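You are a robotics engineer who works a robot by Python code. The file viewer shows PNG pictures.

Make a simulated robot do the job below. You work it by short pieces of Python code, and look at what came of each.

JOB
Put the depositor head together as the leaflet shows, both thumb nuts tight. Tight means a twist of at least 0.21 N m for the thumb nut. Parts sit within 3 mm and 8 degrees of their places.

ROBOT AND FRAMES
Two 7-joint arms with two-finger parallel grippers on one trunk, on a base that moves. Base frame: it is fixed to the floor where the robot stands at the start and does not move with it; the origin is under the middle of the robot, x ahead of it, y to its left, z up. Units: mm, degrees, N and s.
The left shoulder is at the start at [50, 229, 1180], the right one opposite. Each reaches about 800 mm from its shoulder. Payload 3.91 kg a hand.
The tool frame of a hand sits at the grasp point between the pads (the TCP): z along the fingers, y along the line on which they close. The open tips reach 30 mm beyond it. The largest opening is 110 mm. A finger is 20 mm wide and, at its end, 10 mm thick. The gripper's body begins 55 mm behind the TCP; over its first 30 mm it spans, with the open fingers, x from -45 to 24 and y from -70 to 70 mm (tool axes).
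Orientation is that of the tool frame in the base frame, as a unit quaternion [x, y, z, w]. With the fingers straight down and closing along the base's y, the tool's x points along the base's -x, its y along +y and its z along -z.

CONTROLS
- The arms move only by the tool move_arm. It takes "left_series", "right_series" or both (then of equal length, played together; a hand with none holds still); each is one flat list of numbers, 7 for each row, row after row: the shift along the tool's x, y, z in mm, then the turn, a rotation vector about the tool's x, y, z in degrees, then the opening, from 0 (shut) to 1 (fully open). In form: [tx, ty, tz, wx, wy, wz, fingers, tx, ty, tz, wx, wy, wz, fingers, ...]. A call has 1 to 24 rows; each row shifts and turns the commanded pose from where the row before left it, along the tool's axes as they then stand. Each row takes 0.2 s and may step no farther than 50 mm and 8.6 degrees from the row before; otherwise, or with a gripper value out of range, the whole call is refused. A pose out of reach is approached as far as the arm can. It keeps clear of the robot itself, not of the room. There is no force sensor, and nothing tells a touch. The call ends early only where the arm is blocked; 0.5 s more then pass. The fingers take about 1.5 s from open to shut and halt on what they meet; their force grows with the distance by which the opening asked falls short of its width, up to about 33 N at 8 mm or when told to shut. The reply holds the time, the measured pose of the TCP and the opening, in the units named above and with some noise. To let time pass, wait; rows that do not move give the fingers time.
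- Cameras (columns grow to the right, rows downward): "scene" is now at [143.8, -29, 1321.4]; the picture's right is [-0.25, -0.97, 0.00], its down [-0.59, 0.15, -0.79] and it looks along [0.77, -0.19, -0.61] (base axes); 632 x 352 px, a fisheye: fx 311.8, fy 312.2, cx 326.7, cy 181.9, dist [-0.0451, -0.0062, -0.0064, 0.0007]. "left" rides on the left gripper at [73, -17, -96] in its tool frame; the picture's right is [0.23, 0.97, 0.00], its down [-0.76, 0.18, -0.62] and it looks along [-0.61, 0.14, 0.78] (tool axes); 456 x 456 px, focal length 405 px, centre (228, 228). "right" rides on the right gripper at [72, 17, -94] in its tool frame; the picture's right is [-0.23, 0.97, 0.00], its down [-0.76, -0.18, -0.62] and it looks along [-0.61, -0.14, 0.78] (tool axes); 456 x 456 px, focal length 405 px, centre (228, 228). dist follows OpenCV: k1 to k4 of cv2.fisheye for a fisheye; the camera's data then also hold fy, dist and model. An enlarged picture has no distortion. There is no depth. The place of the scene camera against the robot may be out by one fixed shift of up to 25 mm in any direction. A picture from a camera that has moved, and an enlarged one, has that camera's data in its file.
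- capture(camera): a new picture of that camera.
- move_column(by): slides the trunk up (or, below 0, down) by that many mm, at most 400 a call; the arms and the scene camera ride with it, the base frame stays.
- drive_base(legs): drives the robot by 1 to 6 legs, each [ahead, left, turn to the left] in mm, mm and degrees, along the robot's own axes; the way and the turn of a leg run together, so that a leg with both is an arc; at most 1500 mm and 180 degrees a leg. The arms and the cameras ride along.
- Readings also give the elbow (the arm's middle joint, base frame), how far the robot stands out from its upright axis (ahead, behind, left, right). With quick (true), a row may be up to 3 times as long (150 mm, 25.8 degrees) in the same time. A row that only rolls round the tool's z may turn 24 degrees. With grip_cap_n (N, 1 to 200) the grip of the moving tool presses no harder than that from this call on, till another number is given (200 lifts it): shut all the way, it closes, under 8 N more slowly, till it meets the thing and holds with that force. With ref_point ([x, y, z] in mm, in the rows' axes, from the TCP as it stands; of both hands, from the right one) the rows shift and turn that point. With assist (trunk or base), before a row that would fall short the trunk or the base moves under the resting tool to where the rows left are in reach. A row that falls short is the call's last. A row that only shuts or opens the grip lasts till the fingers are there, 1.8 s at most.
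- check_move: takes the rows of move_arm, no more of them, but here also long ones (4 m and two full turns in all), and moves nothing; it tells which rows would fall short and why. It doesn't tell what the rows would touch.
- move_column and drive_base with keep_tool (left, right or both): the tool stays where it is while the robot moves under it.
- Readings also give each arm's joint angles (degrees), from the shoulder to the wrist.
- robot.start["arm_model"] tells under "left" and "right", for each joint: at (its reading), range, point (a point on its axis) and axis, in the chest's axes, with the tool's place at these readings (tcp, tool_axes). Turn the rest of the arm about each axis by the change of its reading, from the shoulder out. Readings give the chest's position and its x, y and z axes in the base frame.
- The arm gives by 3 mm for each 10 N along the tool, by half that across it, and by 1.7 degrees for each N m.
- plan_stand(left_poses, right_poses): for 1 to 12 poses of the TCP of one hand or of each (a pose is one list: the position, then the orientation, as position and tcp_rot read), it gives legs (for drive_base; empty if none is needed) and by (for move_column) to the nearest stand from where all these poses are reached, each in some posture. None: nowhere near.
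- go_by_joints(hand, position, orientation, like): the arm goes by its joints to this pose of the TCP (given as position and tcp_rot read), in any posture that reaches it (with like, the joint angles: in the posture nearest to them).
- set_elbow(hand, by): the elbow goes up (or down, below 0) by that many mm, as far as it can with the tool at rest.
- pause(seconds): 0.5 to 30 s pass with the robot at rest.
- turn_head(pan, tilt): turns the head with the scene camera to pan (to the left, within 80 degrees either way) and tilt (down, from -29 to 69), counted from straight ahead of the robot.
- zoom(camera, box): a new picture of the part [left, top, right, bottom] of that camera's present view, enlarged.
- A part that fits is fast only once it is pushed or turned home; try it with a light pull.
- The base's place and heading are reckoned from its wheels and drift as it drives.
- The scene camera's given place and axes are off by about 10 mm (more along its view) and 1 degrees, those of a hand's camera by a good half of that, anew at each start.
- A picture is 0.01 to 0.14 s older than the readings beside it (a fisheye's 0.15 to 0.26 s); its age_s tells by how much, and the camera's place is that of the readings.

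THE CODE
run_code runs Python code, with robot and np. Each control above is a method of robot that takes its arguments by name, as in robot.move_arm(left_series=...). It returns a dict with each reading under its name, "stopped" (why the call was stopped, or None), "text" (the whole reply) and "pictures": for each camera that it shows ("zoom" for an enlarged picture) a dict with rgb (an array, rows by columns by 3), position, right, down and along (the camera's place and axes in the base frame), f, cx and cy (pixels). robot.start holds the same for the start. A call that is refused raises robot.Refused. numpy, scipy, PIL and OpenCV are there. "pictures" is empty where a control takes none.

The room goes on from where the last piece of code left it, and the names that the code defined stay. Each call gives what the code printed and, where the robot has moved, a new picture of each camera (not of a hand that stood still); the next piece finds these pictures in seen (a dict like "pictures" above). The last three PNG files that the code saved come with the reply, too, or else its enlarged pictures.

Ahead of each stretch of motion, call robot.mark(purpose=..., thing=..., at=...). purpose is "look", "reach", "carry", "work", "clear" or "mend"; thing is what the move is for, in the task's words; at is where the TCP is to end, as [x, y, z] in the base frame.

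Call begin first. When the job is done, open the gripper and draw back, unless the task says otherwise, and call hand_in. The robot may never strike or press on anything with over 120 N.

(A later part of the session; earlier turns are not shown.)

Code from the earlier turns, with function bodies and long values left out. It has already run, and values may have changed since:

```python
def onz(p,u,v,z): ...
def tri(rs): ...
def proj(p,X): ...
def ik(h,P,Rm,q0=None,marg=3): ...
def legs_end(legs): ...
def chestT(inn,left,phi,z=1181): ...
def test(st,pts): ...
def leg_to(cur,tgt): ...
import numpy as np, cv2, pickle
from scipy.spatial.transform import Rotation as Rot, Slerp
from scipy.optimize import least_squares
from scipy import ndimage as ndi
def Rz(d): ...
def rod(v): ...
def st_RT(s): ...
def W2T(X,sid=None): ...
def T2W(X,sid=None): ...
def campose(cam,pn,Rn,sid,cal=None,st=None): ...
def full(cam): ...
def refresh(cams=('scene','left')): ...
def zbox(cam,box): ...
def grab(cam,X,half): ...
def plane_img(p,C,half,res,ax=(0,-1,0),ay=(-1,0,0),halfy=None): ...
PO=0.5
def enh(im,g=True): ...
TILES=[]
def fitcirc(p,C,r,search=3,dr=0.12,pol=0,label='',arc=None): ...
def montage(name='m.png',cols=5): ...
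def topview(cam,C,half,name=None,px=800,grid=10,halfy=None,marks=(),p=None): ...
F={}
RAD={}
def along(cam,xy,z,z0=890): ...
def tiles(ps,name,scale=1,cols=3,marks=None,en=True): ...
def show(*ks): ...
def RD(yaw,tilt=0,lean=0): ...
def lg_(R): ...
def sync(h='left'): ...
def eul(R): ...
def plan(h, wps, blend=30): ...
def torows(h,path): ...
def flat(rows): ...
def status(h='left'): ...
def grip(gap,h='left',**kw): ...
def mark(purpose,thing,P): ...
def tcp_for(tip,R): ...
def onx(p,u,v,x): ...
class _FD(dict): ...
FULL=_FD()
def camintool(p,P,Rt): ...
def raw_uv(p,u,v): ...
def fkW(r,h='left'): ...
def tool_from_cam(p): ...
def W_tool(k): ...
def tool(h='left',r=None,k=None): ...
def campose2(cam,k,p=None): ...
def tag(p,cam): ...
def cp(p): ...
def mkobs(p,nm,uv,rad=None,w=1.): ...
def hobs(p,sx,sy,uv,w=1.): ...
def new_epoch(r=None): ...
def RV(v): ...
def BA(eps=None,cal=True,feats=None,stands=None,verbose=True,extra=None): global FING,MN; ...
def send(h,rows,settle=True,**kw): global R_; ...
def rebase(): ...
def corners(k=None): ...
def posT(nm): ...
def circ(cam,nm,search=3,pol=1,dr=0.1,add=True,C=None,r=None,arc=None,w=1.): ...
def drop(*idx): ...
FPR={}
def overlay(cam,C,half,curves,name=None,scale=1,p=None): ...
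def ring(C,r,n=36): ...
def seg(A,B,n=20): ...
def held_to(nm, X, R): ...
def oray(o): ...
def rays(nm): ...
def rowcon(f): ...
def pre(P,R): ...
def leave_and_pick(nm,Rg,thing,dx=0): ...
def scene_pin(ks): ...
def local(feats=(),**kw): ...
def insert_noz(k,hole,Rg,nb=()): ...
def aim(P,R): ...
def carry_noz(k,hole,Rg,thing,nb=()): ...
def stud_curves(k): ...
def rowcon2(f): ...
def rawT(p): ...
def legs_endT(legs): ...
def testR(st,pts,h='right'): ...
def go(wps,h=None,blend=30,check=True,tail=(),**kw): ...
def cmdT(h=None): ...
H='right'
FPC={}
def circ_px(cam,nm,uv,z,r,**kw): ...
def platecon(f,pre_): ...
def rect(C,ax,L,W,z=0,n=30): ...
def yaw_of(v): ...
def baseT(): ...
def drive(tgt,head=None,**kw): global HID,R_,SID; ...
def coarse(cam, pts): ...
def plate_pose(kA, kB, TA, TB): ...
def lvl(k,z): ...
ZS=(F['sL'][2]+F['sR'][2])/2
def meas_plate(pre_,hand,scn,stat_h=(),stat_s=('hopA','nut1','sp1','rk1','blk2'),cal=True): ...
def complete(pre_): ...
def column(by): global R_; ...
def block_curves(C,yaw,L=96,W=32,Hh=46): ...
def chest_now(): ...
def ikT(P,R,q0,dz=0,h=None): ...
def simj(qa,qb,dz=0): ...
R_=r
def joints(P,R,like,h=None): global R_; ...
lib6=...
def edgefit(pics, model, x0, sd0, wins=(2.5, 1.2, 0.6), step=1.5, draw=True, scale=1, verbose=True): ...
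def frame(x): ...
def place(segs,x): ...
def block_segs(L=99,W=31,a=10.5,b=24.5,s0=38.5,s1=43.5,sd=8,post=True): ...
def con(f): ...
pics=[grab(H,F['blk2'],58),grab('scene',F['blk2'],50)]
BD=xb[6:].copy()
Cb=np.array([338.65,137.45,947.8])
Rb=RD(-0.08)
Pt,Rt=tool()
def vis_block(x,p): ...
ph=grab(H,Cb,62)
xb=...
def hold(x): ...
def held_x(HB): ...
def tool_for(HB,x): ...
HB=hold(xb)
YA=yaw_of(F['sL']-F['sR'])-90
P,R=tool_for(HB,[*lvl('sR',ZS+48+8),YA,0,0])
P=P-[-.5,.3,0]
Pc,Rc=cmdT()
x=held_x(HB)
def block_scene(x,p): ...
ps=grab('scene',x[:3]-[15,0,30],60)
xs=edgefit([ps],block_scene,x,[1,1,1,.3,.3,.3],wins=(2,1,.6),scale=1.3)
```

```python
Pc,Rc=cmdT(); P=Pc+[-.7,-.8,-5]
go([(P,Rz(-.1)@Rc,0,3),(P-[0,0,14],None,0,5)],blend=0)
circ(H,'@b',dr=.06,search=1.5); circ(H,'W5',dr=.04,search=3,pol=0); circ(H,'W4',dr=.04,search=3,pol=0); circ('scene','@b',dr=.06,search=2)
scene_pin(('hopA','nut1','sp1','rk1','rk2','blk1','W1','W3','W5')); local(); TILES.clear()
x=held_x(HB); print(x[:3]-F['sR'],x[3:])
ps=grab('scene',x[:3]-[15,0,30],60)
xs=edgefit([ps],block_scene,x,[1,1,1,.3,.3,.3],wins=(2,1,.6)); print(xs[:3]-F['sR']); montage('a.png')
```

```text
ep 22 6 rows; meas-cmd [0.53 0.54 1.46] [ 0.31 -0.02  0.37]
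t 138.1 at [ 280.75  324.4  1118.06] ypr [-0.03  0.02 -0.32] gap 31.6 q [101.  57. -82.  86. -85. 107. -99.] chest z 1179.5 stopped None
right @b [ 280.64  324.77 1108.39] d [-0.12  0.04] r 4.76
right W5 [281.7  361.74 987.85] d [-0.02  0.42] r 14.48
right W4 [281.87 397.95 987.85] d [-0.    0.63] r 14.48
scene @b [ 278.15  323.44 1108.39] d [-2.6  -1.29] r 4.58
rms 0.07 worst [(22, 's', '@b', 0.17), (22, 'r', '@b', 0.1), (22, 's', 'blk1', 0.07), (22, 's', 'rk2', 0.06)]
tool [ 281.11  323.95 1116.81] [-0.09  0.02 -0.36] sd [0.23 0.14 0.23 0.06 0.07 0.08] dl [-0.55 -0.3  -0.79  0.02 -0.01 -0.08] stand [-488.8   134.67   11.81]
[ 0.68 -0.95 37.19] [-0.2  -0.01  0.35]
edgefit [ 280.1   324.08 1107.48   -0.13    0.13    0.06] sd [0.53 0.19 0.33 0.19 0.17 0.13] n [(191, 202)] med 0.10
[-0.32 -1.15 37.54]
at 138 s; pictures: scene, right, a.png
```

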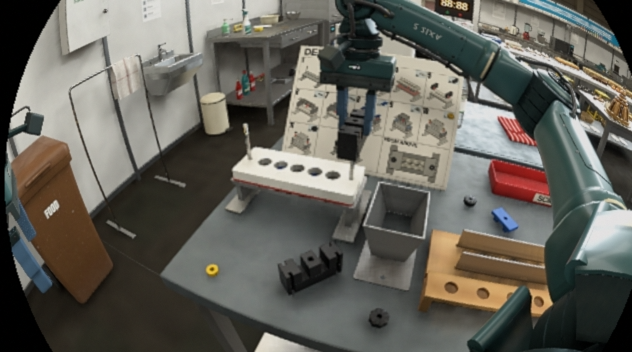

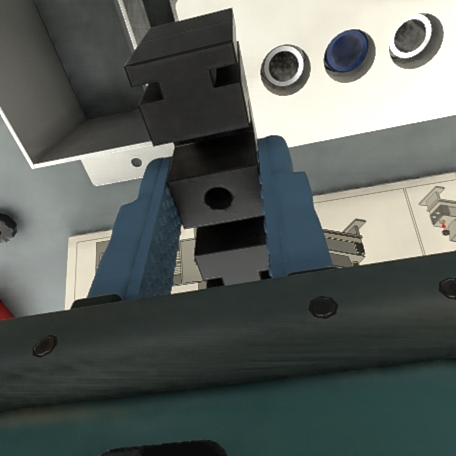

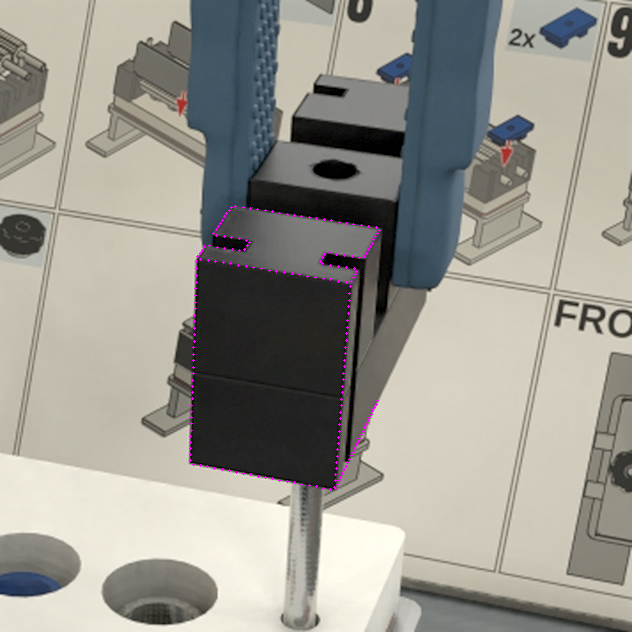

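```python
Pc,Rc=cmdT(); P=Pc+[-.2,.7,-71.6]
go([(Pc+[-.2,.7,-8],Rz(-.15)@Rc,0,8),(P+[0,0,8],None,0,18),(P,None,0,5)],blend=0)
circ(H,'W5',dr=.04,search=3,pol=0); circ(H,'W4',dr=.04,search=3,pol=0)
scene_pin(('hopA','nut1','sp1','rk1','rk2','blk1','W1','W3')); local(); TILES.clear()
x=held_x(HB); print(x[:3]-F['sR'],x[2:])
ps=grab('scene',x[:3]-[15,0,20],60)
xs=edgefit([ps],block_scene,x,[1,1,1,.3,.3,.3],wins=(2,1,.6)); print(xs[:3]-F['sR']); montage('a.png')
```

```text
ep 23 7 rows; meas-cmd [-0.13  0.61  1.2 ] [ 0.05  0.   -0.02]
t 140.2 at [ 279.9   325.17 1046.2 ] ypr [-0.58  0.04 -0.06] gap 31.6 q [ 94.  60. -86.  90. -88.  98. -98.] chest z 1181.8 stopped None
right W5 [281.19 361.95 987.85] d [-0.53  0.63] r 14.50
right W4 [281.36 398.16 987.85] d [-0.51  0.84] r 14.49
scene blk1 rejected [0.3 0.  0. ]
rms 0.03 worst [(23, 'r', 'W4', 0.07), (23, 'r', 'W5', 0.06), (23, 's', 'nut1', 0.03), (23, 's', 'rk2', 0.02)]
tool [ 280.54  324.56 1045.92] [-0.63  0.06 -0.01] sd [0.23 0.11 0.4  0.08 0.08 0.08] dl [ 0.02 -0.29 -0.18 -0.09  0.07 -0.04] stand [-488.8   134.67   11.81]
[  0.11  -0.4  -33.7 ] [1036.25   -0.74    0.03    0.  ]
edgefit [ 279.55  324.38 1039.08   -0.62    0.41   -0.28] sd [0.55 0.19 0.44 0.16 0.17 0.13] n [(199, 201)] med 0.11
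[ -0.88  -0.85 -30.87]
at 140 s; pictures: scene, right, a.png
```

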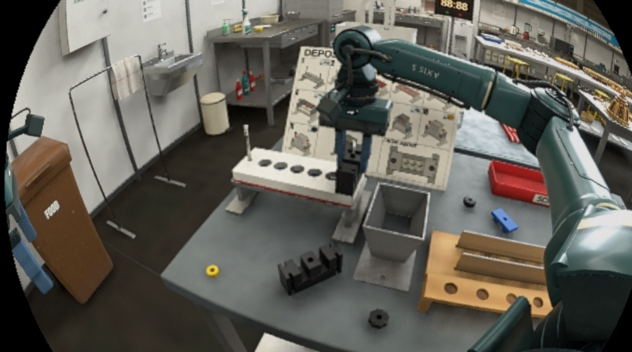

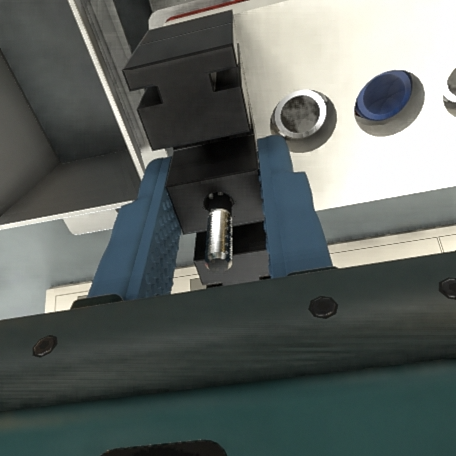

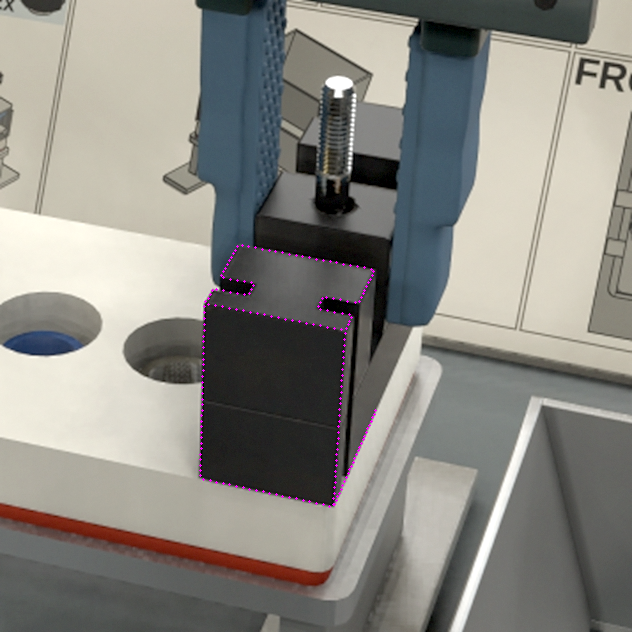

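```python
def block_both(x,p):
    if p['cam']=='scene': return block_scene(x,p)
    return place([s for s in block_segs(*BD,post=False) if max(s[0][0],s[1][0])<12],x)
ph=grab(H,x[:3]-[20,0,0],45)
xs=edgefit([ps,ph],block_both,xs,[1,1,2,.5,1,.5],wins=(2.5,1,.6),draw=False); print(xs[:3]-F['sR'])
overlay('scene',x[:3]-[48,0,48],28,[rect(lvl('W3',987.85),F['WA']-F['WB'],248,96,n=100),np.concatenate([seg(*s,12) for s in block_scene(xs,ps)])],'a.png',scale=1.4)
circ(H,'sR',pol=0,dr=.1,search=2.5,add=False); montage()
```

```text
edgefit [ 281.27  324.77 1038.14   -0.81    0.11   -0.59] sd [0.07 0.11 0.13 0.15 0.16 0.1 ] n [(198, 201), (117, 132)] med 0.11
[  0.84  -0.47 -31.8 ]
right sR [ 281.02  325.45 1069.94] d [0.6  0.21] r 2.98
at 140 s; pictures: a.png, m.png
```

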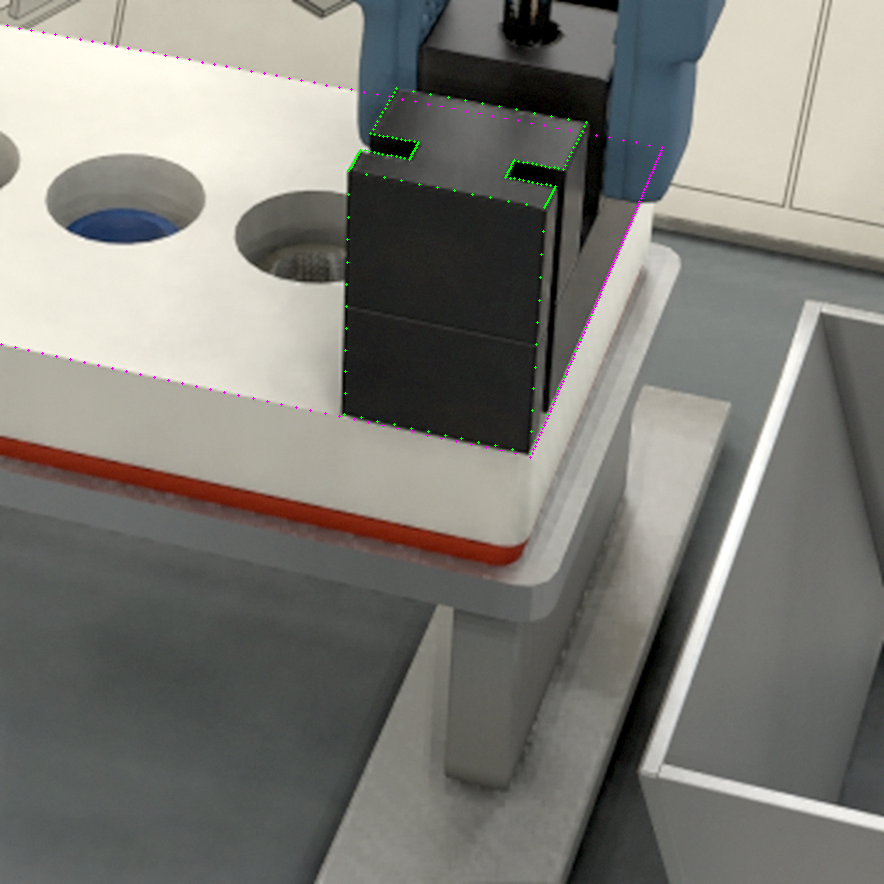

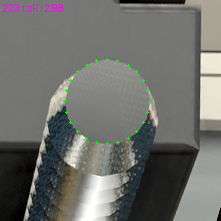

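```python
Pc,Rc=cmdT()
go([(Pc+[-.3,.3,-2.8],Rz(.3)@Rc,0,3)],settle=False)
mark('clear','far black block',Pc+[0,0,70])
send(H,[[0]*6+[52/110]]); status(H)
scene_pin(('hopA','nut1','sp1','rk1','rk2','W1','W3'));circ(H,'W5',dr=.04,search=3,pol=0); circ(H,'W4',dr=.04,search=3,pol=0);circ(H,'sR',pol=0,dr=.1,search=2.5); local(); TILES.clear()
ps=grab('scene',xs[:3]-[15,0,20],60); ph=grab(H,xs[:3]-[20,0,0],45)
xR=edgefit([ps,ph],block_both,xs-[0,0,2,0,0,0],[1,1,2,.5,1,.5],wins=(2.5,1,.6)); print(xR[:3]-F['sR']); montage('a.png')
x1=edgefit([grab('scene',F['blk1'],58)],lambda x,p:place(block_segs(*BD),x),[*F['blk1'],-41,0,0],[.4,.4,.3,3,.01,.01],wins=(2.,1,.5),draw=False)
```

```text
ep 24 1 rows; meas-cmd [0.36 0.06 1.54] [ 0.02 -0.09  0.1 ]
t 140.7 at [ 280.09  324.92 1043.74] ypr [-0.15 -0.06 -0.03] gap 31.6 q [ 94.  60. -86.  90. -88.  97. -99.] chest z 1181.8 stopped None
t 142.0 at [ 280.18  324.92 1042.96] ypr [-0.12 -0.09 -0.02] gap 52.4 q [ 94.  60. -86.  90. -88.  97. -99.] chest z 1181.8 stopped None
right W5 [281.07 361.53 987.85] d [-0.65  0.2 ] r 14.46
right W4 [281.22 397.63 987.85] d [-0.65  0.31] r 14.44
right sR [ 280.47  325.78 1069.94] d [0.04 0.54] r 2.98
rms 0.08 worst [(25, 'r', 'sR', 0.18), (25, 'r', 'W5', 0.16), (25, 's', 'nut1', 0.02), (25, 'r', 'W4', 0.02)]
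tool [ 280.59  324.48 1042.73] [-0.23 -0.2  -0.17] sd [0.17 0.08 0.23 0.07 0.07 0.08] dl [ 0.06 -0.37 -0.27  0.13 -0.23 -0.11] stand [-488.8   134.67   11.81]
edgefit [ 281.12  324.69 1036.39   -0.47    0.02   -0.46] sd [0.08 0.11 0.12 0.15 0.15 0.1 ] n [(196, 200), (122, 132)] med 0.11
[  0.69  -0.54 -33.56]
edgefit [109.72 342.18 948.46 -40.81   0.    -0.  ] sd [0.16 0.08 0.21 0.08 0.01 0.01] n [(228, 252)] med 0.07
at 142 s; pictures: scene, right, a.png
```

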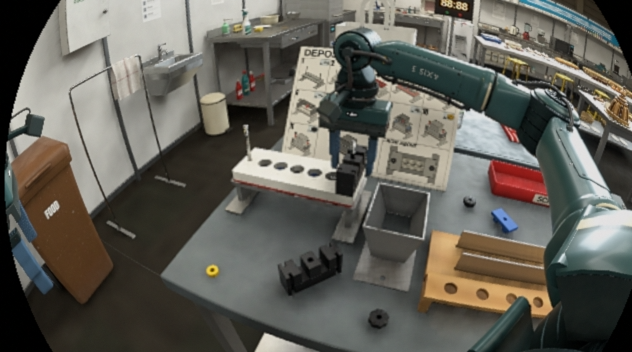

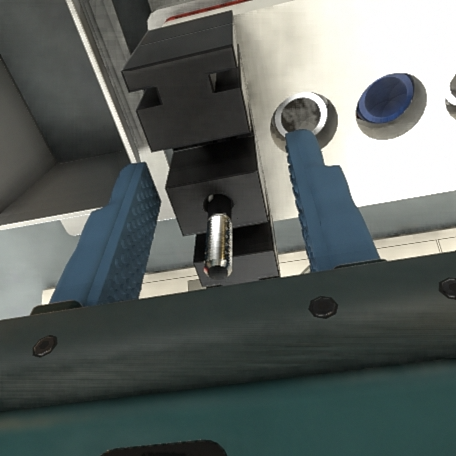

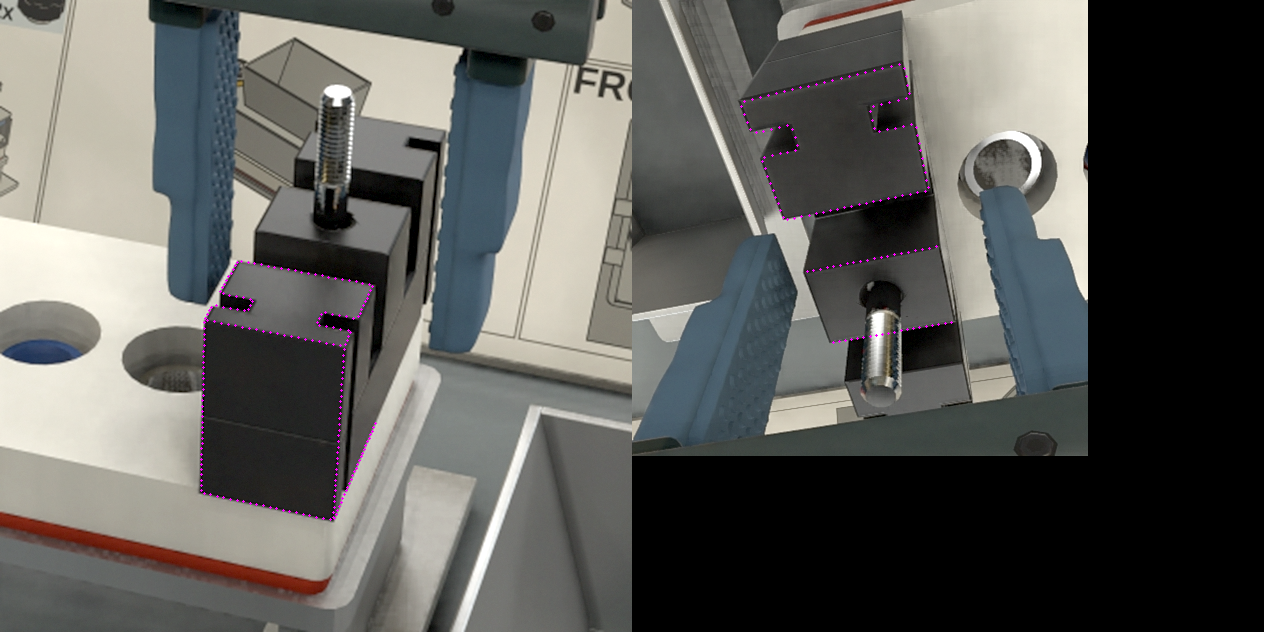

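```python
Rb=RD(x1[3],-18); ax1=Rz(x1[3])@[1,0,0]
tip=x1[:3]+3.2*ax1+[0,0,-20]
P=tcp_for(tip,Rb)-[-.3,.4,.3]
Pc,Rc=cmdT()
mark('reach','near black block',P)
go([(Pc+[0,0,42],None,54,25),([185,335,1085],RD(-20,-9)),(P+[0,0,48],Rb,56,30)],blend=20)
circ(H,'blk1',dr=.06,search=3)
scene_pin(('hopA','nut1','sp1','rk1','rk2','W1','W3')); local(); TILES.clear()
x1b=edgefit([grab(H,x1[:3],58)],lambda x,p:place(block_segs(*BD),x),x1,[1,1,.3,1,.01,.01],wins=(2.,1,.5)); montage('a.png')
print(ikT(*tool_for((Rb.T@(x1[:3]-tcp_for(tip,Rb)),Rb.T@frame(x1)[1]),[*lvl('sL',ZS+56),YA,0,0]),[95,15,-80,40,-95,95,-90]))
```

```text
ep 26 9 rows; meas-cmd [-0.67 -0.38 -1.56] [0.14 0.07 0.15]
t 145.0 at [ 104.76  345.36 1003.13] ypr [-40.67 -17.85  -0.07] gap 55.6 q [ 96.  43. -96. 116. -92. 103. -16.] chest z 1179.9 stopped None
right blk1 [109.8  343.75 948.47] d [0.3  1.52] r 4.74
scene W1 rejected [-1.6  1.7  0. ]
rms 0.10 worst [(26, 's', 'W3', 0.21), (26, 's', 'sp1', 0.11), (26, 's', 'rk2', 0.1), (26, 's', 'hopA', 0.05)]
tool [ 104.23  344.19 1003.59] [-40.72 -17.85  -0.05] sd [0.2  0.33 0.43 0.08 0.08 0.08] dl [-0.64 -0.49  0.19 -0.04 -0.02 -0.02] stand [-488.8   134.67   11.81]
edgefit [109.78 341.8  948.03 -40.8    0.     0.  ] sd [0.09 0.12 0.16 0.09 0.01 0.01] n [(223, 252)] med 0.11
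(array([ 103.37,   13.86,  -89.85,   40.44, -101.84,   97.91, -104.66]), np.float64(7.520264423513711e-06))
at 145 s; pictures: scene, right, a.png
```

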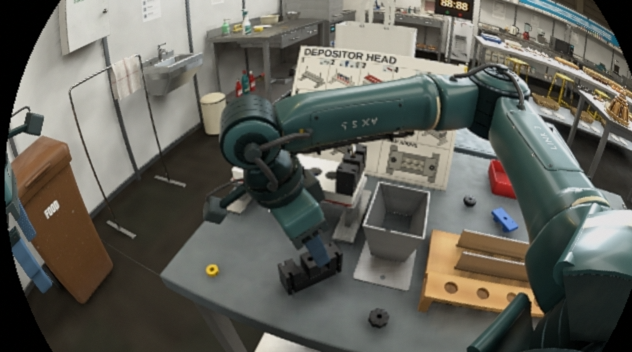

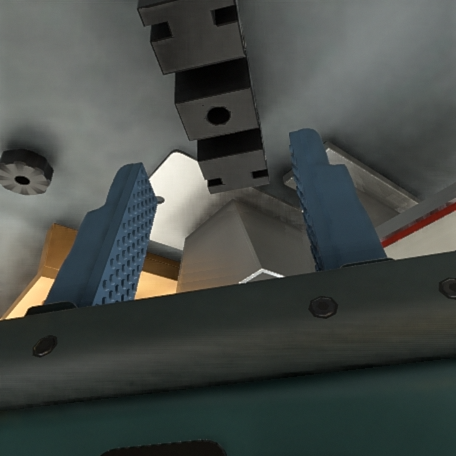

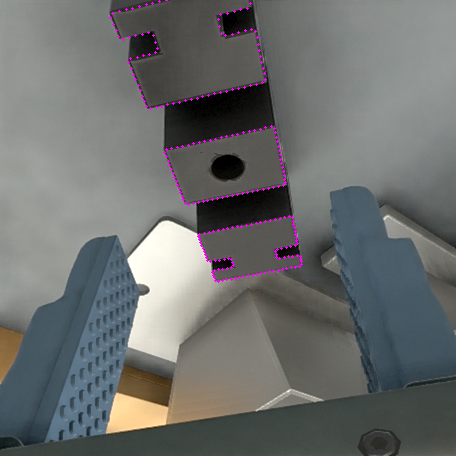

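```python
tip=x1b[:3]+3.2*ax1+[0,0,-20]
P,R=aim(tcp_for(tip,Rb),Rb)
go([(P+[0,0,-1],R,50,14)],tail=[0])
assert 30<R_['right_finger_gap']<33
def block_hand(x,p): return place([s for s in block_segs(*BD,post=False) if max(s[0][0],s[1][0])<12],x)
xb=edgefit([grab(H,x1b[:3]-20*ax1,45)],block_hand,x1b,[2,2,.6,1,.05,.05],wins=(2.5,1,.5),draw=False)
HB=hold(xb); print(HB[0]); F['@b2']=HB[0].copy(); RAD['@b2']=4.75; FPR['@b2']=[.5,.5,.5]
P,R=tool_for(HB,[*lvl('sL',ZS+48+8),YA,0,0]); P=P-[0,.3,0]
Pc,Rc=cmdT()
mark('carry','near black block',lvl('sL',1046))
go([(Pc+[0,0,60],None,0,30),([175,470,1135],R),(P+[-14,-6,12],R,0,30),(P,R,0,10)],blend=35)
circ(H,'@b2',dr=.06,search=1.5)
scene_pin(('hopA','nut1','sp1','rk1','rk2','W1','W3')); TILES.clear()
x=held_x(HB); print(x)
ps=grab('scene',x[:3]-[5,0,30],62); overlay(None,None,None,[np.concatenate([seg(*s,8) for s in block_scene(x,ps)]),ring(F['sL']-[0,0,24],4,12)],'a.png',p=ps,scale=1.3);
```

```text
ep 27 6 rows; meas-cmd [-0.33  0.63  0.35] [-0.06  0.05  0.2 ]
t 147.6 at [106.05 347.95 957.01] ypr [-40.58 -18.     0.08] gap 31.7 q [  92.   42. -101.  115.  -97.   98.  -16.] chest z 1180.0 stopped None
edgefit [110.83 343.98 948.07 -40.71   0.01  -0.  ] sd [0.18 0.25 0.2  0.29 0.05 0.05] n [(129, 132)] med 0.07
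[-3.15  0.11 10.42]
ep 28 14 rows; meas-cmd [-1.37  0.71 -0.28] [-0.21 -0.15  0.21]
t 151.3 at [ 274.41  541.47 1134.58] ypr [ -0.01 -18.16   0.3 ] gap 31.7 q [ 105.   14.  -96.   40.  -97.   96. -105.] chest z 1182.8 stopped None
right @b2 [ 280.25  541.64 1125.66] d [-0.39  0.12] r 4.79
[ 280.64  541.52 1125.66   -0.21   -0.15   -0.21]
at 151 s; pictures: scene, right, a.png
```

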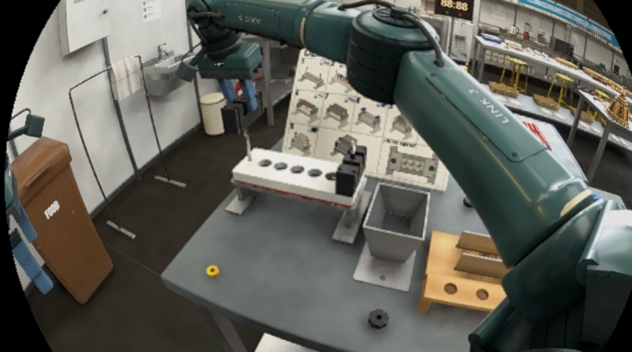

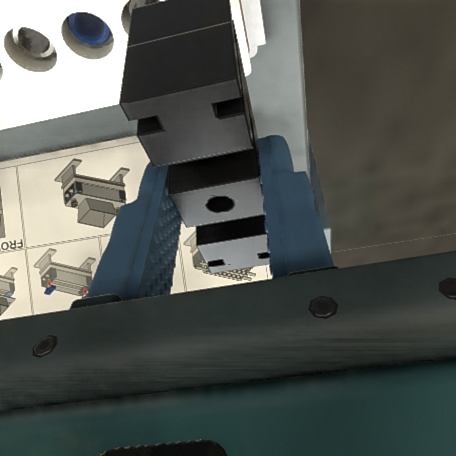

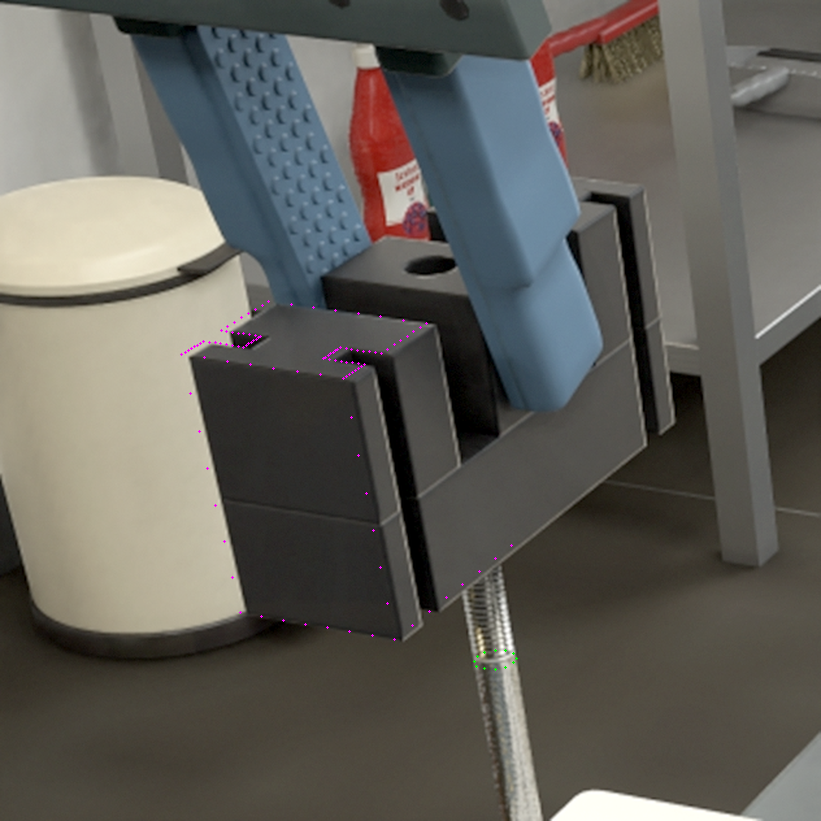

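```python
F['@b2']=tool()[1].T@(np.array([280.25,541.64,1125.66])-tool()[0])
circ(H,'W2',dr=.04,search=3,pol=0); circ(H,'W3',dr=.04,search=3,pol=0); circ('scene','@b2',dr=.06,search=3,arc=(60,300))
local(feats=['@b2']); montage('m.png'); print(posT('@b2')-F['sL'])
def block_scene2(x,p):
    L,W=BD[:2]
    return block_scene(x,p)+place([((-38,-W/2,-48),(38,-W/2,-48)),((L/2,-W/2,0),(L/2,-W/2,-48)),((-24.3,-W/2,0),(-24.3,-W/2,-26))],x)
def block_both2(x,p):
    if p['cam']=='scene': return block_scene2(x,p)
    return place([s for s in block_segs(*BD,post=False) if max(s[0][0],s[1][0])<12],x)
x=held_x(HB); ph=grab(H,x[:3]-[15,0,0],45)
xs=edgefit([ps,ph],block_both2,x,[1.5,1.5,1,.4,.4,.4],wins=(2.5,1,.6)); C,R=frame(xs); print('bottom of hole - stud',C+R@[0,0,-48]-F['sL']); montage('a.png')
```

```text
right W2 [281.43 469.79 987.85] d [-0.75  0.47] r 14.43
right W3 [281.25 433.7  987.85] d [-0.77  0.38] r 14.43
scene @b2 [ 280.48  539.57 1125.66] d [ 0.23 -2.07] r 4.35
rms 0.06 worst [(28, 's', '@b2', 0.14), (28, 's', 'W3', 0.07), (28, 's', 'W1', 0.07), (28, 's', 'rk2', 0.05)]
tool [ 275.41  540.73 1134.3 ] [ -0.06 -18.15   0.25] sd [0.24 0.23 0.27 0.06 0.08 0.08] dl [ 0.14 -0.34  0.2   0.06 -0.08 -0.03] stand [-488.8   134.67   11.81]
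[-0.22 -0.34 55.09]
edgefit [ 282.04  540.45 1124.82   -0.4    -0.12   -0.37] sd [0.08 0.08 0.06 0.08 0.07 0.12] n [(274, 301), (131, 132)] med 0.10
bottom of hole - stud [ 0.14 -0.98  6.92]
at 151 s; pictures: m.png, a.png
```

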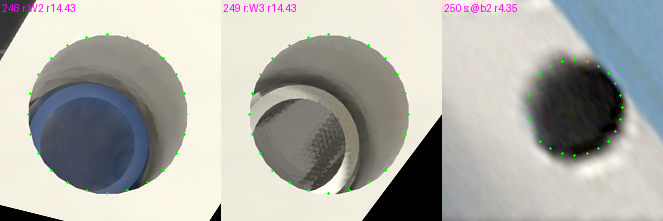

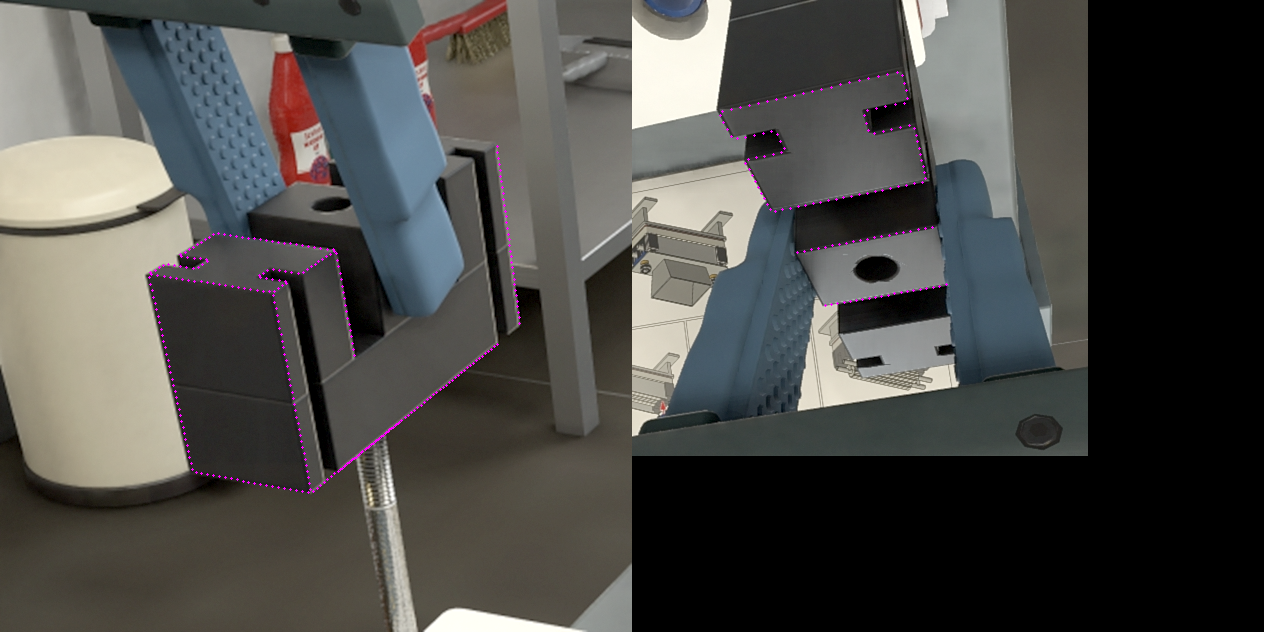

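```python
HB=hold(xs)
Pc,Rc=cmdT(); P=Pc+[0,.7,-4]
go([(P,None,0,3),(P-[0,0,14],None,0,5)],blend=0)
def fit_block(hs,sd=(1.5,1.5,1.5,.4,.4,.4),draw=True):
    for k in hs: circ(H,k,dr=.04,search=3,pol=0)
    scene_pin(('hopA','nut1','sp1','rk1','rk2','W3','W4')); local(); TILES.clear()
    x=held_x(HB); return edgefit([grab('scene',x[:3]-[5,0,30],62),grab(H,x[:3]-[15,0,0],45)],block_both2,x,sd,wins=(2.5,1,.6),draw=draw)
xs=fit_block(['W2','W3'],draw=False); C,R=frame(xs); d=C+R@[0,0,-40]-F['sL']; print(d, C-held_x(HB)[:3])
assert C[2]<ZS+48-8.5
Pc,Rc=cmdT(); cor=np.r_[np.clip(-d[:2]*.7,-.7,.7),0]; P=Pc+cor+[0,0,1036.3-C[2]-.8]
go([(Pc+cor-[0,0,8],None,0,8),(P+[0,0,8],None,0,16),(P,None,0,5)],blend=0)
xs=fit_block(['W2']); print(xs[:3]-F['sL'],xs[:3]-held_x(HB)[:3]); montage('a.png')
```

```text
ep 29 6 rows; meas-cmd [ 0.12  0.5  -0.44] [-0.2  -0.11  0.12]
t 153.3 at [ 275.9   541.96 1116.41] ypr [ -0.1  -18.12   0.29] gap 31.7 q [ 104.   14.  -96.   42.  -97.   94. -103.] chest z 1182.8 stopped None
right W2 [281.62 469.57 987.85] d [-0.56  0.25] r 14.40
right W3 [281.38 433.54 987.85] d [-0.64  0.22] r 14.40
rms 0.03 worst [(29, 'r', 'W3', 0.06), (29, 's', 'rk1', 0.04), (29, 's', 'rk2', 0.04), (29, 'r', 'W2', 0.04)]
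tool [ 276.41  541.8  1116.57] [ -0.1  -18.12   0.28] sd [0.26 0.3  0.42 0.07 0.08 0.08] dl [ 0.25  0.3   0.17  0.02 -0.04  0.02] stand [-488.8   134.67   11.81]
edgefit [ 283.29  541.32 1106.88   -0.51   -0.15   -0.4 ] sd [0.08 0.07 0.07 0.06 0.07 0.13] n [(264, 298), (129, 132)] med 0.10
[ 1.4  -0.08 -3.02] [ 0.25 -0.18 -0.21]
ep 30 7 rows; meas-cmd [-0.72  0.28  1.18] [-0.21 -0.2   0.05]
t 155.5 at [ 274.36  541.79 1046.66] ypr [ -0.17 -18.21   0.3 ] gap 31.7 q [ 98.  17. -98.  48. -99.  88. -98.] chest z 1182.8 stopped None
right W2 [282.34 468.38 987.85] d [ 0.16 -0.94] r 14.56
rms 0.03 worst [(30, 's', 'rk1', 0.05), (30, 's', 'rk2', 0.04), (30, 's', 'sp1', 0.03), (30, 'r', 'W2', 0.02)]
tool [ 274.57  542.41 1046.34] [ -0.2  -18.17   0.25] sd [0.29 0.34 0.39 0.08 0.08 0.08] dl [ 0.36  1.27 -0.46  0.03  0.02  0.05] stand [-488.8   134.67   11.81]
edgefit [ 282.28  541.64 1036.12   -0.63   -0.59   -0.26] sd [0.1  0.07 0.08 0.06 0.08 0.11] n [(282, 300), (123, 132)] med 0.09
[  0.29   0.52 -33.78] [ 1.08 -0.47 -0.74]
at 156 s; pictures: scene, right, a.png
```

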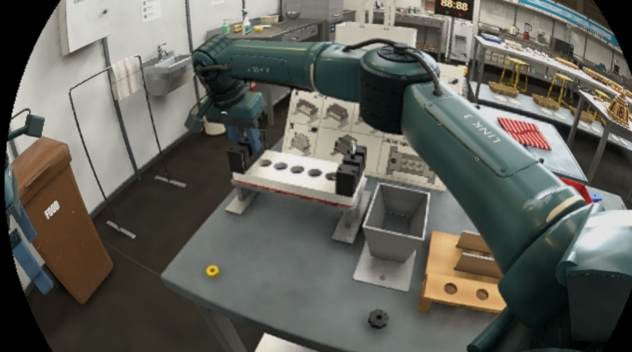

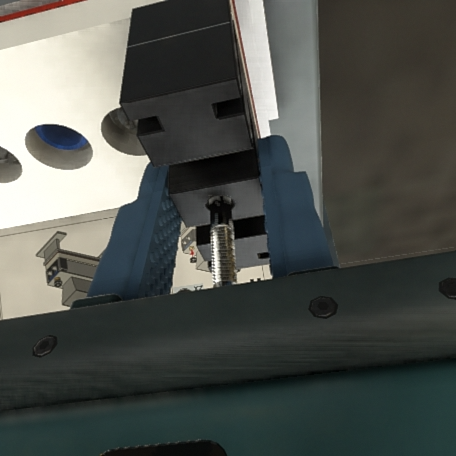

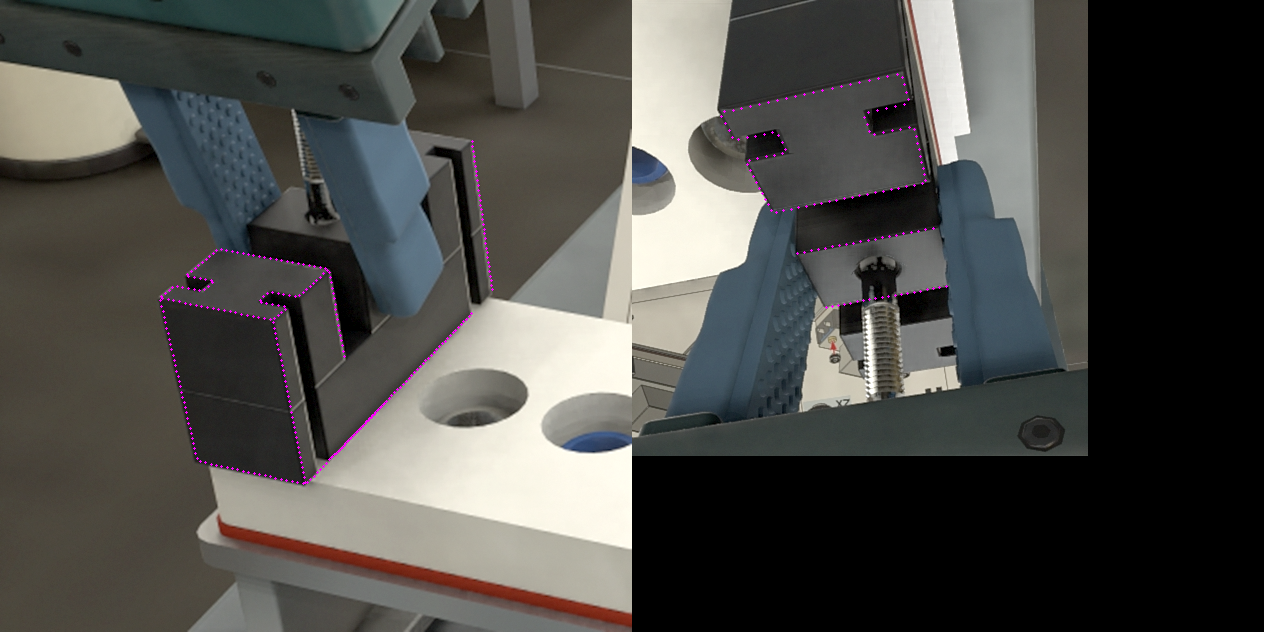

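```python
xL=xs.copy()
Pc,Rc=cmdT()
mark('clear','near black block',Pc+[-40,0,70])
send(H,[[0]*6+[54/110]],settle=False)
mark('reach','first roller',[367,-316,940])
go([(Pc+[-22,0,66],None,56,25),([215,430,1118],RD(-18,-12),60),([250,120,1090],RD(-60,-3),62),([372,-205,1075],RD(-99),64)],blend=35)
scene_pin(('hopA','nut1','sp1','rk1','rk2','W2','W3','W4')); local()
def block_top(x,p): return place([s for s in block_segs(*BD) if not(-12<s[0][0]<26 and -12<s[1][0]<26 and min(s[0][0],s[1][0])>10)],x)+block_scene(x,p)[-4:]
xL=edgefit([grab('scene',xL[:3]-[5,0,20],62)],block_top,[*xL[:4],0,0],[.5,.5,.3,1,.02,.02],wins=(1.5,.8,.5))
xR=edgefit([grab('scene',xR[:3]-[5,0,20],62)],block_top,[*xR[:4],0,0],[.5,.5,.3,1,.02,.02],wins=(1.5,.8,.5)); montage('m.png')
topview(H,[367,-310,916],150,'a.png',px=1200,grid=20,halfy=60,p=zbox(H,[100,0,400,300]));
```

```text
ep 32 22 rows; meas-cmd [ 0.75 -0.71  0.63] [ 0.17 -0.07  0.07]
t 161.9 at [ 372.75 -205.71 1075.63] ypr [-98.93   0.18  -0.04] gap 63.5 q [ 76. 111. -68.  62. -90. 100. -79.] chest z 1182.5 stopped None
rms 0.03 worst [(32, 's', 'rk1', 0.05), (32, 's', 'rk2', 0.04), (32, 's', 'sp1', 0.02), (32, 's', 'W2', 0.02)]
tool [ 372.71 -205.62 1075.59] [-98.97   0.2   -0.05] sd [0.56 0.56 0.55 0.08 0.08 0.08] dl [ 0.23  0.1  -0.31 -0.05  0.    0.  ] stand [-488.8   134.67   11.81]
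edgefit [ 281.46  541.35 1036.24   -0.03   -0.      0.  ] sd [0.25 0.18 0.17 0.09 0.02 0.02] n [(314, 322)] med 0.13
edgefit [ 280.77  324.44 1036.59   -0.57    0.     -0.01] sd [0.27 0.08 0.18 0.08 0.02 0.02] n [(310, 321)] med 0.12
at 162 s; pictures: scene, right, m.png, a.png
```

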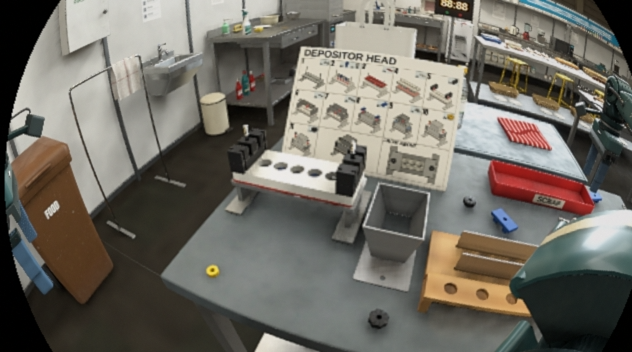

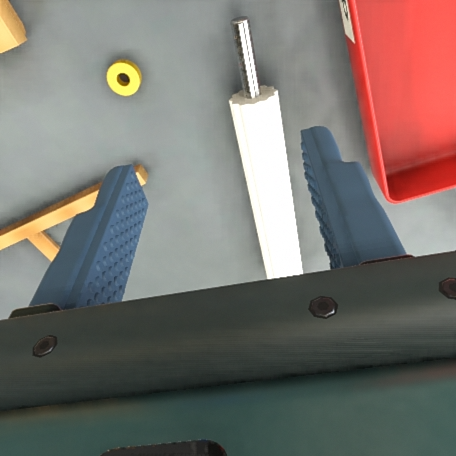

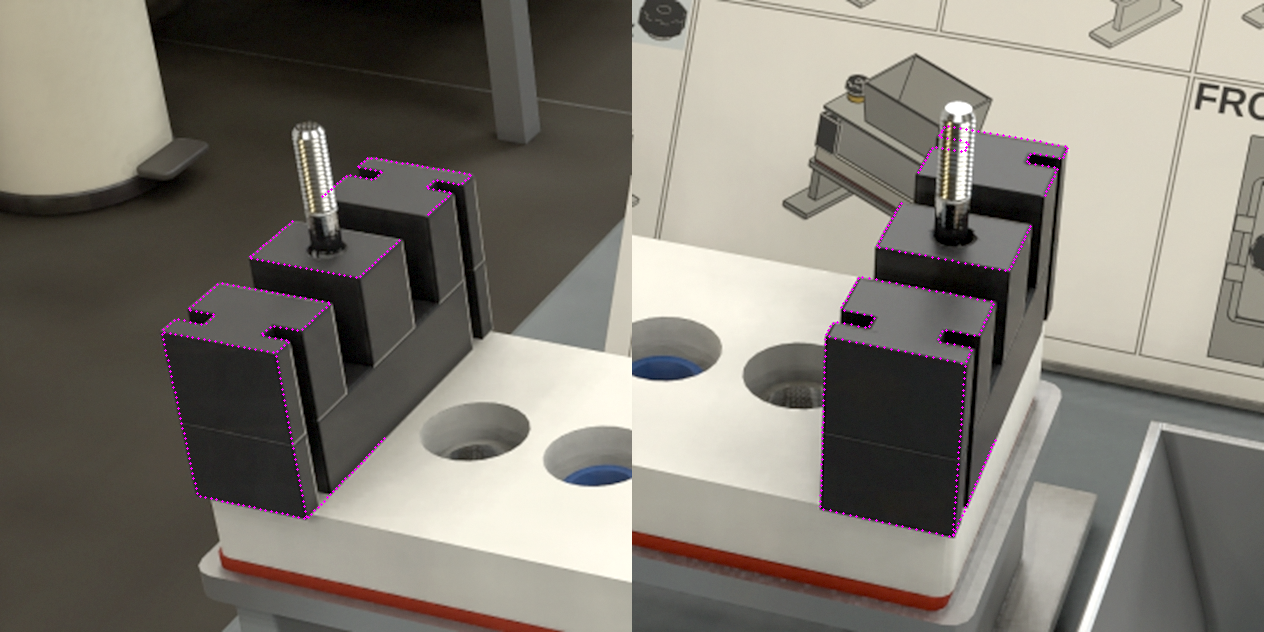

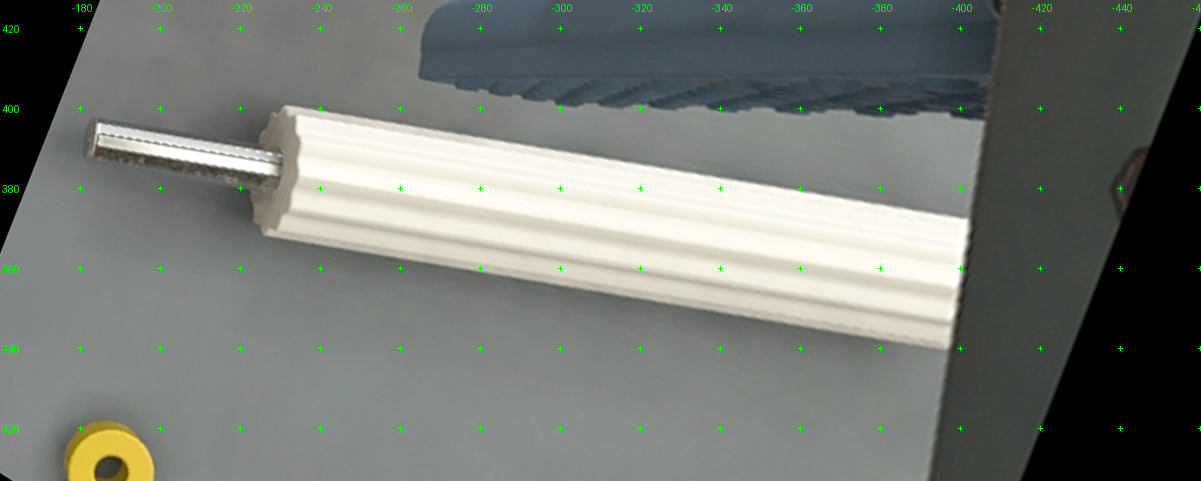

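```python
F['sp2']=onz(cp(FULL[H]),124,78,908.3); RAD['sp2']=4.55; F['sp2']=circ(H,'sp2',dr=.1,search=3,add=False); TILES.clear()
def cyl_sil(A,B,r,p):
    o=cp(p)['position']; u=(B-A)/np.linalg.norm(B-A); v=o-A; v=v-u*(v@u); D=np.linalg.norm(v); v/=D; w=np.cross(u,v); c=r/D; s=np.sqrt(1-c*c)
    return [(A+r*(c*v+sg*s*w),B+r*(c*v+sg*s*w)) for sg in(-1,1)]
def vring(C,u,r,a0=0,a1=360,n=24):
    u=u/np.linalg.norm(u); h=np.cross([0,0,1],u); h/=np.linalg.norm(h); v=np.cross(u,h); a=np.radians(np.linspace(a0,a1,n+1))
    P=C+r*(np.outer(np.cos(a),h)+np.outer(np.sin(a),v)); return list(zip(P[:-1],P[1:]))
def roller_axis(x):
    return np.array(x[:3]),Rot.from_euler('ZY',[x[3],x[4]],degrees=True).apply([1,0,0])
def roll_near(x,p):
    # x: centre of the near end face, yaw, pitch, body radius, axle radius, axle length
    C,u=roller_axis(x)
    return cyl_sil(C+3*u,C+160*u,x[5],p)+cyl_sil(C-(x[7]-2)*u,C-8*u,x[6],p)+vring(C-x[7]*u,u,x[6]-.2,200,340,6)
pA=grab(H,[388,-208,916],36); pB=grab(H,[368,-320,916],70)
xr=edgefit([pA,pB],roll_near,[384.7,-228.3,916,-99.4,0,16.3,5.2,46],[1,.01,.3,1,.01,1,1,2],wins=(1.5,.8,.5),draw=False)
C,u=roller_axis(xr)
overlay(H,None,None,[np.concatenate([seg(*s,8) for s in roll_near(xr,pA)]),np.array([s[0] for s in vring(C,u,16.5,n=48)]),np.array([s[0] for s in vring(C,u,xr[6],0,180)])],'a.png',p=pA,scale=1.8);
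```

```text
right sp2 [ 306.13 -189.25  908.3 ] d [-1.01 -0.74] r 4.53
edgefit [ 384.69 -228.3   916.01  -99.54   -0.     16.48    4.14   44.68] sd [0.04 0.01 0.3  0.02 0.01 0.03 0.07 0.13] n [(81, 266), (190, 266)] med 0.07
at 162 s; pictures: a.png
```

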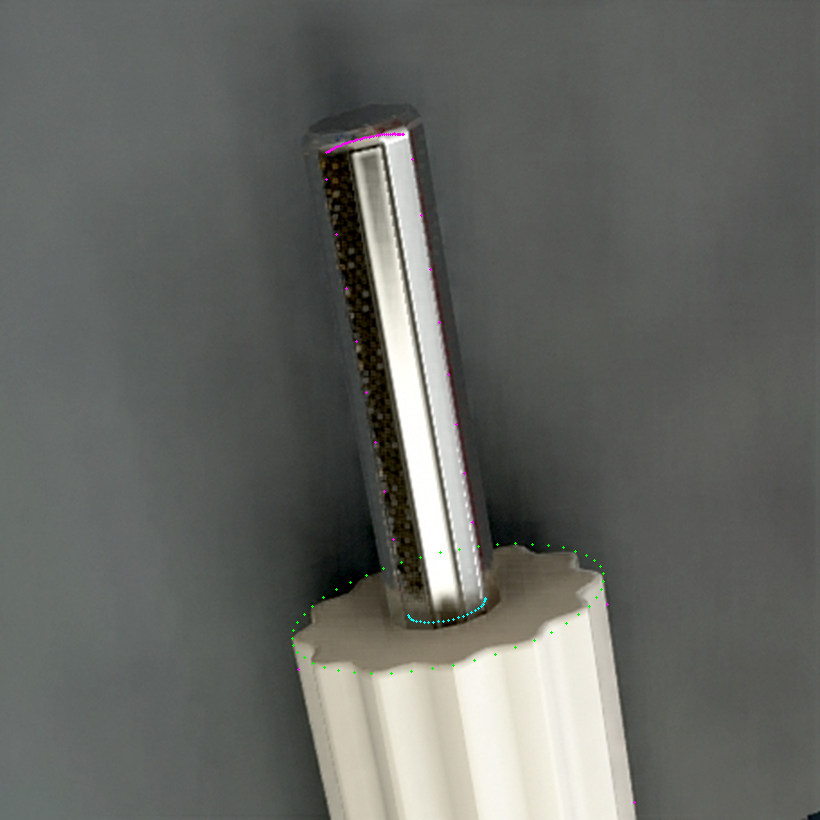

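```python
Cn,u=roller_axis(xr); Cn[2]=916.3; LB=181.
Cr=Cn+u*LB/2; Rr=RD(xr[3])
P,R=aim(tcp_for(Cr+[0,0,-7],Rr),Rr)
go([(P+[0,0,45],R,58,36),(P+[0,0,12],R,56,20),(P+[0,0,-.3],R,56,9)],blend=25,tail=[0])
def roll_mid(x,p,a=-45,b=45):
    C,u=roller_axis(x); return cyl_sil(C+a*u,C-14*u,x[5],p)+cyl_sil(C+22*u,C+b*u,x[5],p)
ph=FULL[H]
xm=edgefit([zbox(H,[110,0,400,290])],roll_mid,[*Cr,xr[3],0,16.4],[2,.01,.3,1,.05,.5],wins=(2.5,1,.6),scale=1.4); montage('a.png')
```

```text
ep 33 9 rows; meas-cmd [-0.37 -1.09  0.31] [-0.01 -0.01  0.25]
t 165.0 at [ 368.61 -318.03  938.73] ypr [-99.3   -0.01  -0.01] gap 31.4 q [  90.  104. -110.   29.  -73.   81. -106.] chest z 1179.0 stopped None
edgefit [ 369.15 -317.55  916.3   -99.41   -0.     16.29] sd [0.07 0.01 0.3  0.1  0.05 0.06] n [(55, 70)] med 0.06
at 165 s; pictures: scene, right, a.png
```

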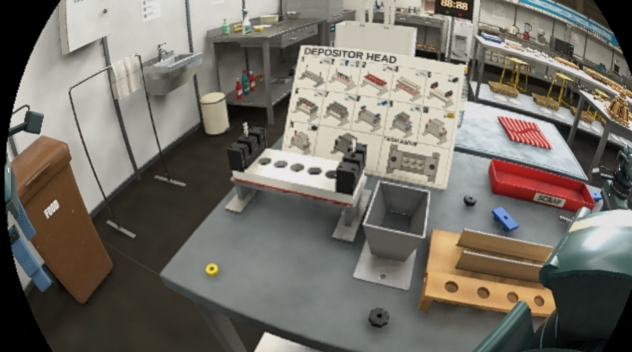

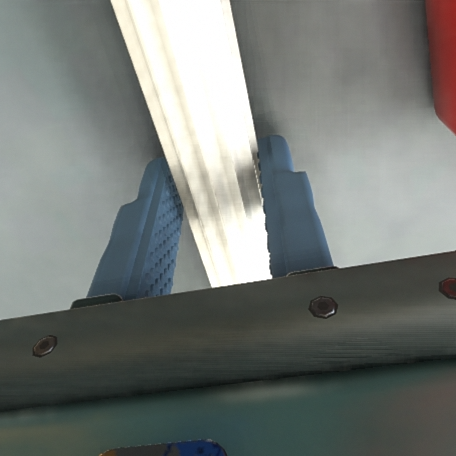

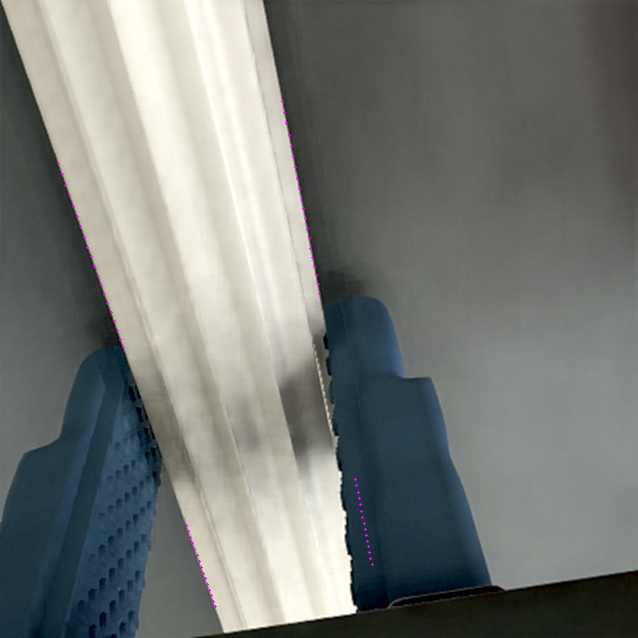

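```python
HB=hold([*xm[:4],0,0]); print(HB[0])
def slot(xb,s): C,R=frame([*xb[:4],0,0]); return C+R@[s,0,0]
def slot_line(s): 
    A,B=slot(xL,s),slot(xR,s); return (A+B)/2,yaw_of(B-A)
Cs,ys=slot_line(17.5); print(Cs,ys)
P,R=tool_for(HB,[Cs[0],Cs[1],1059,ys,0,0]); P=P-[-.5,.3,.3]
Pc,Rc=cmdT()
mark('carry','first roller',[Cs[0],Cs[1],1039])
go([(Pc+[-4,0,85],None,0,28),([335,10,1040],R),([305,185,1124],R),([P[0],P[1]-4,1122],R),(P,R,0,14)],blend=30)
scene_pin(('hopA','nut1','sp1','rk1','rk2','W2','W3','W4')); local()
x=held_x(HB); print(x)
def roll_curves(x,LB=181):
    C,u=roller_axis(x)
    return [np.array([s[0] for s in vring(C+sg*LB/2*u,u,16.5,n=36)]) for sg in(-1,1)]+[np.array([s[0] for s in vring(C+sg*(LB/2+46)*u,u,6,n=12)]) for sg in(-1,1)]
C,u=roller_axis(x)
pL=overlay('scene',C-100*u-[0,0,10],45,roll_curves(x)); pR=overlay('scene',C+105*u-[0,0,10],45,roll_curves(x)); montage('a.png')
```

```text
[ 0.56  0.46 22.43]
[ 298.62  432.8  1036.42] -90.18256701441844
ep 34 24 rows; meas-cmd [ 1.27 -0.39  2.18] [-0.05  0.01 -0.02]
t 171.1 at [ 299.93  431.56 1083.31] ypr [-90.09  -0.06   0.  ] gap 31.4 q [ 97.  37. -84.  60. -91. 102. -16.] chest z 1179.4 stopped None
rms 0.02 worst [(34, 's', 'rk1', 0.03), (34, 's', 'rk2', 0.02), (34, 's', 'W2', 0.02), (34, 's', 'hopA', 0.02)]
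tool [ 299.85  431.66 1083.24] [-90.13  -0.02   0.  ] sd [0.56 0.56 0.55 0.08 0.08 0.08] dl [ 0.45 -0.3   0.14 -0.02  0.01 -0.02] stand [-488.8   134.67   11.81]
[ 300.31  432.22 1060.81  -90.25   -0.01   -0.02]
at 171 s; pictures: scene, right, a.png
```

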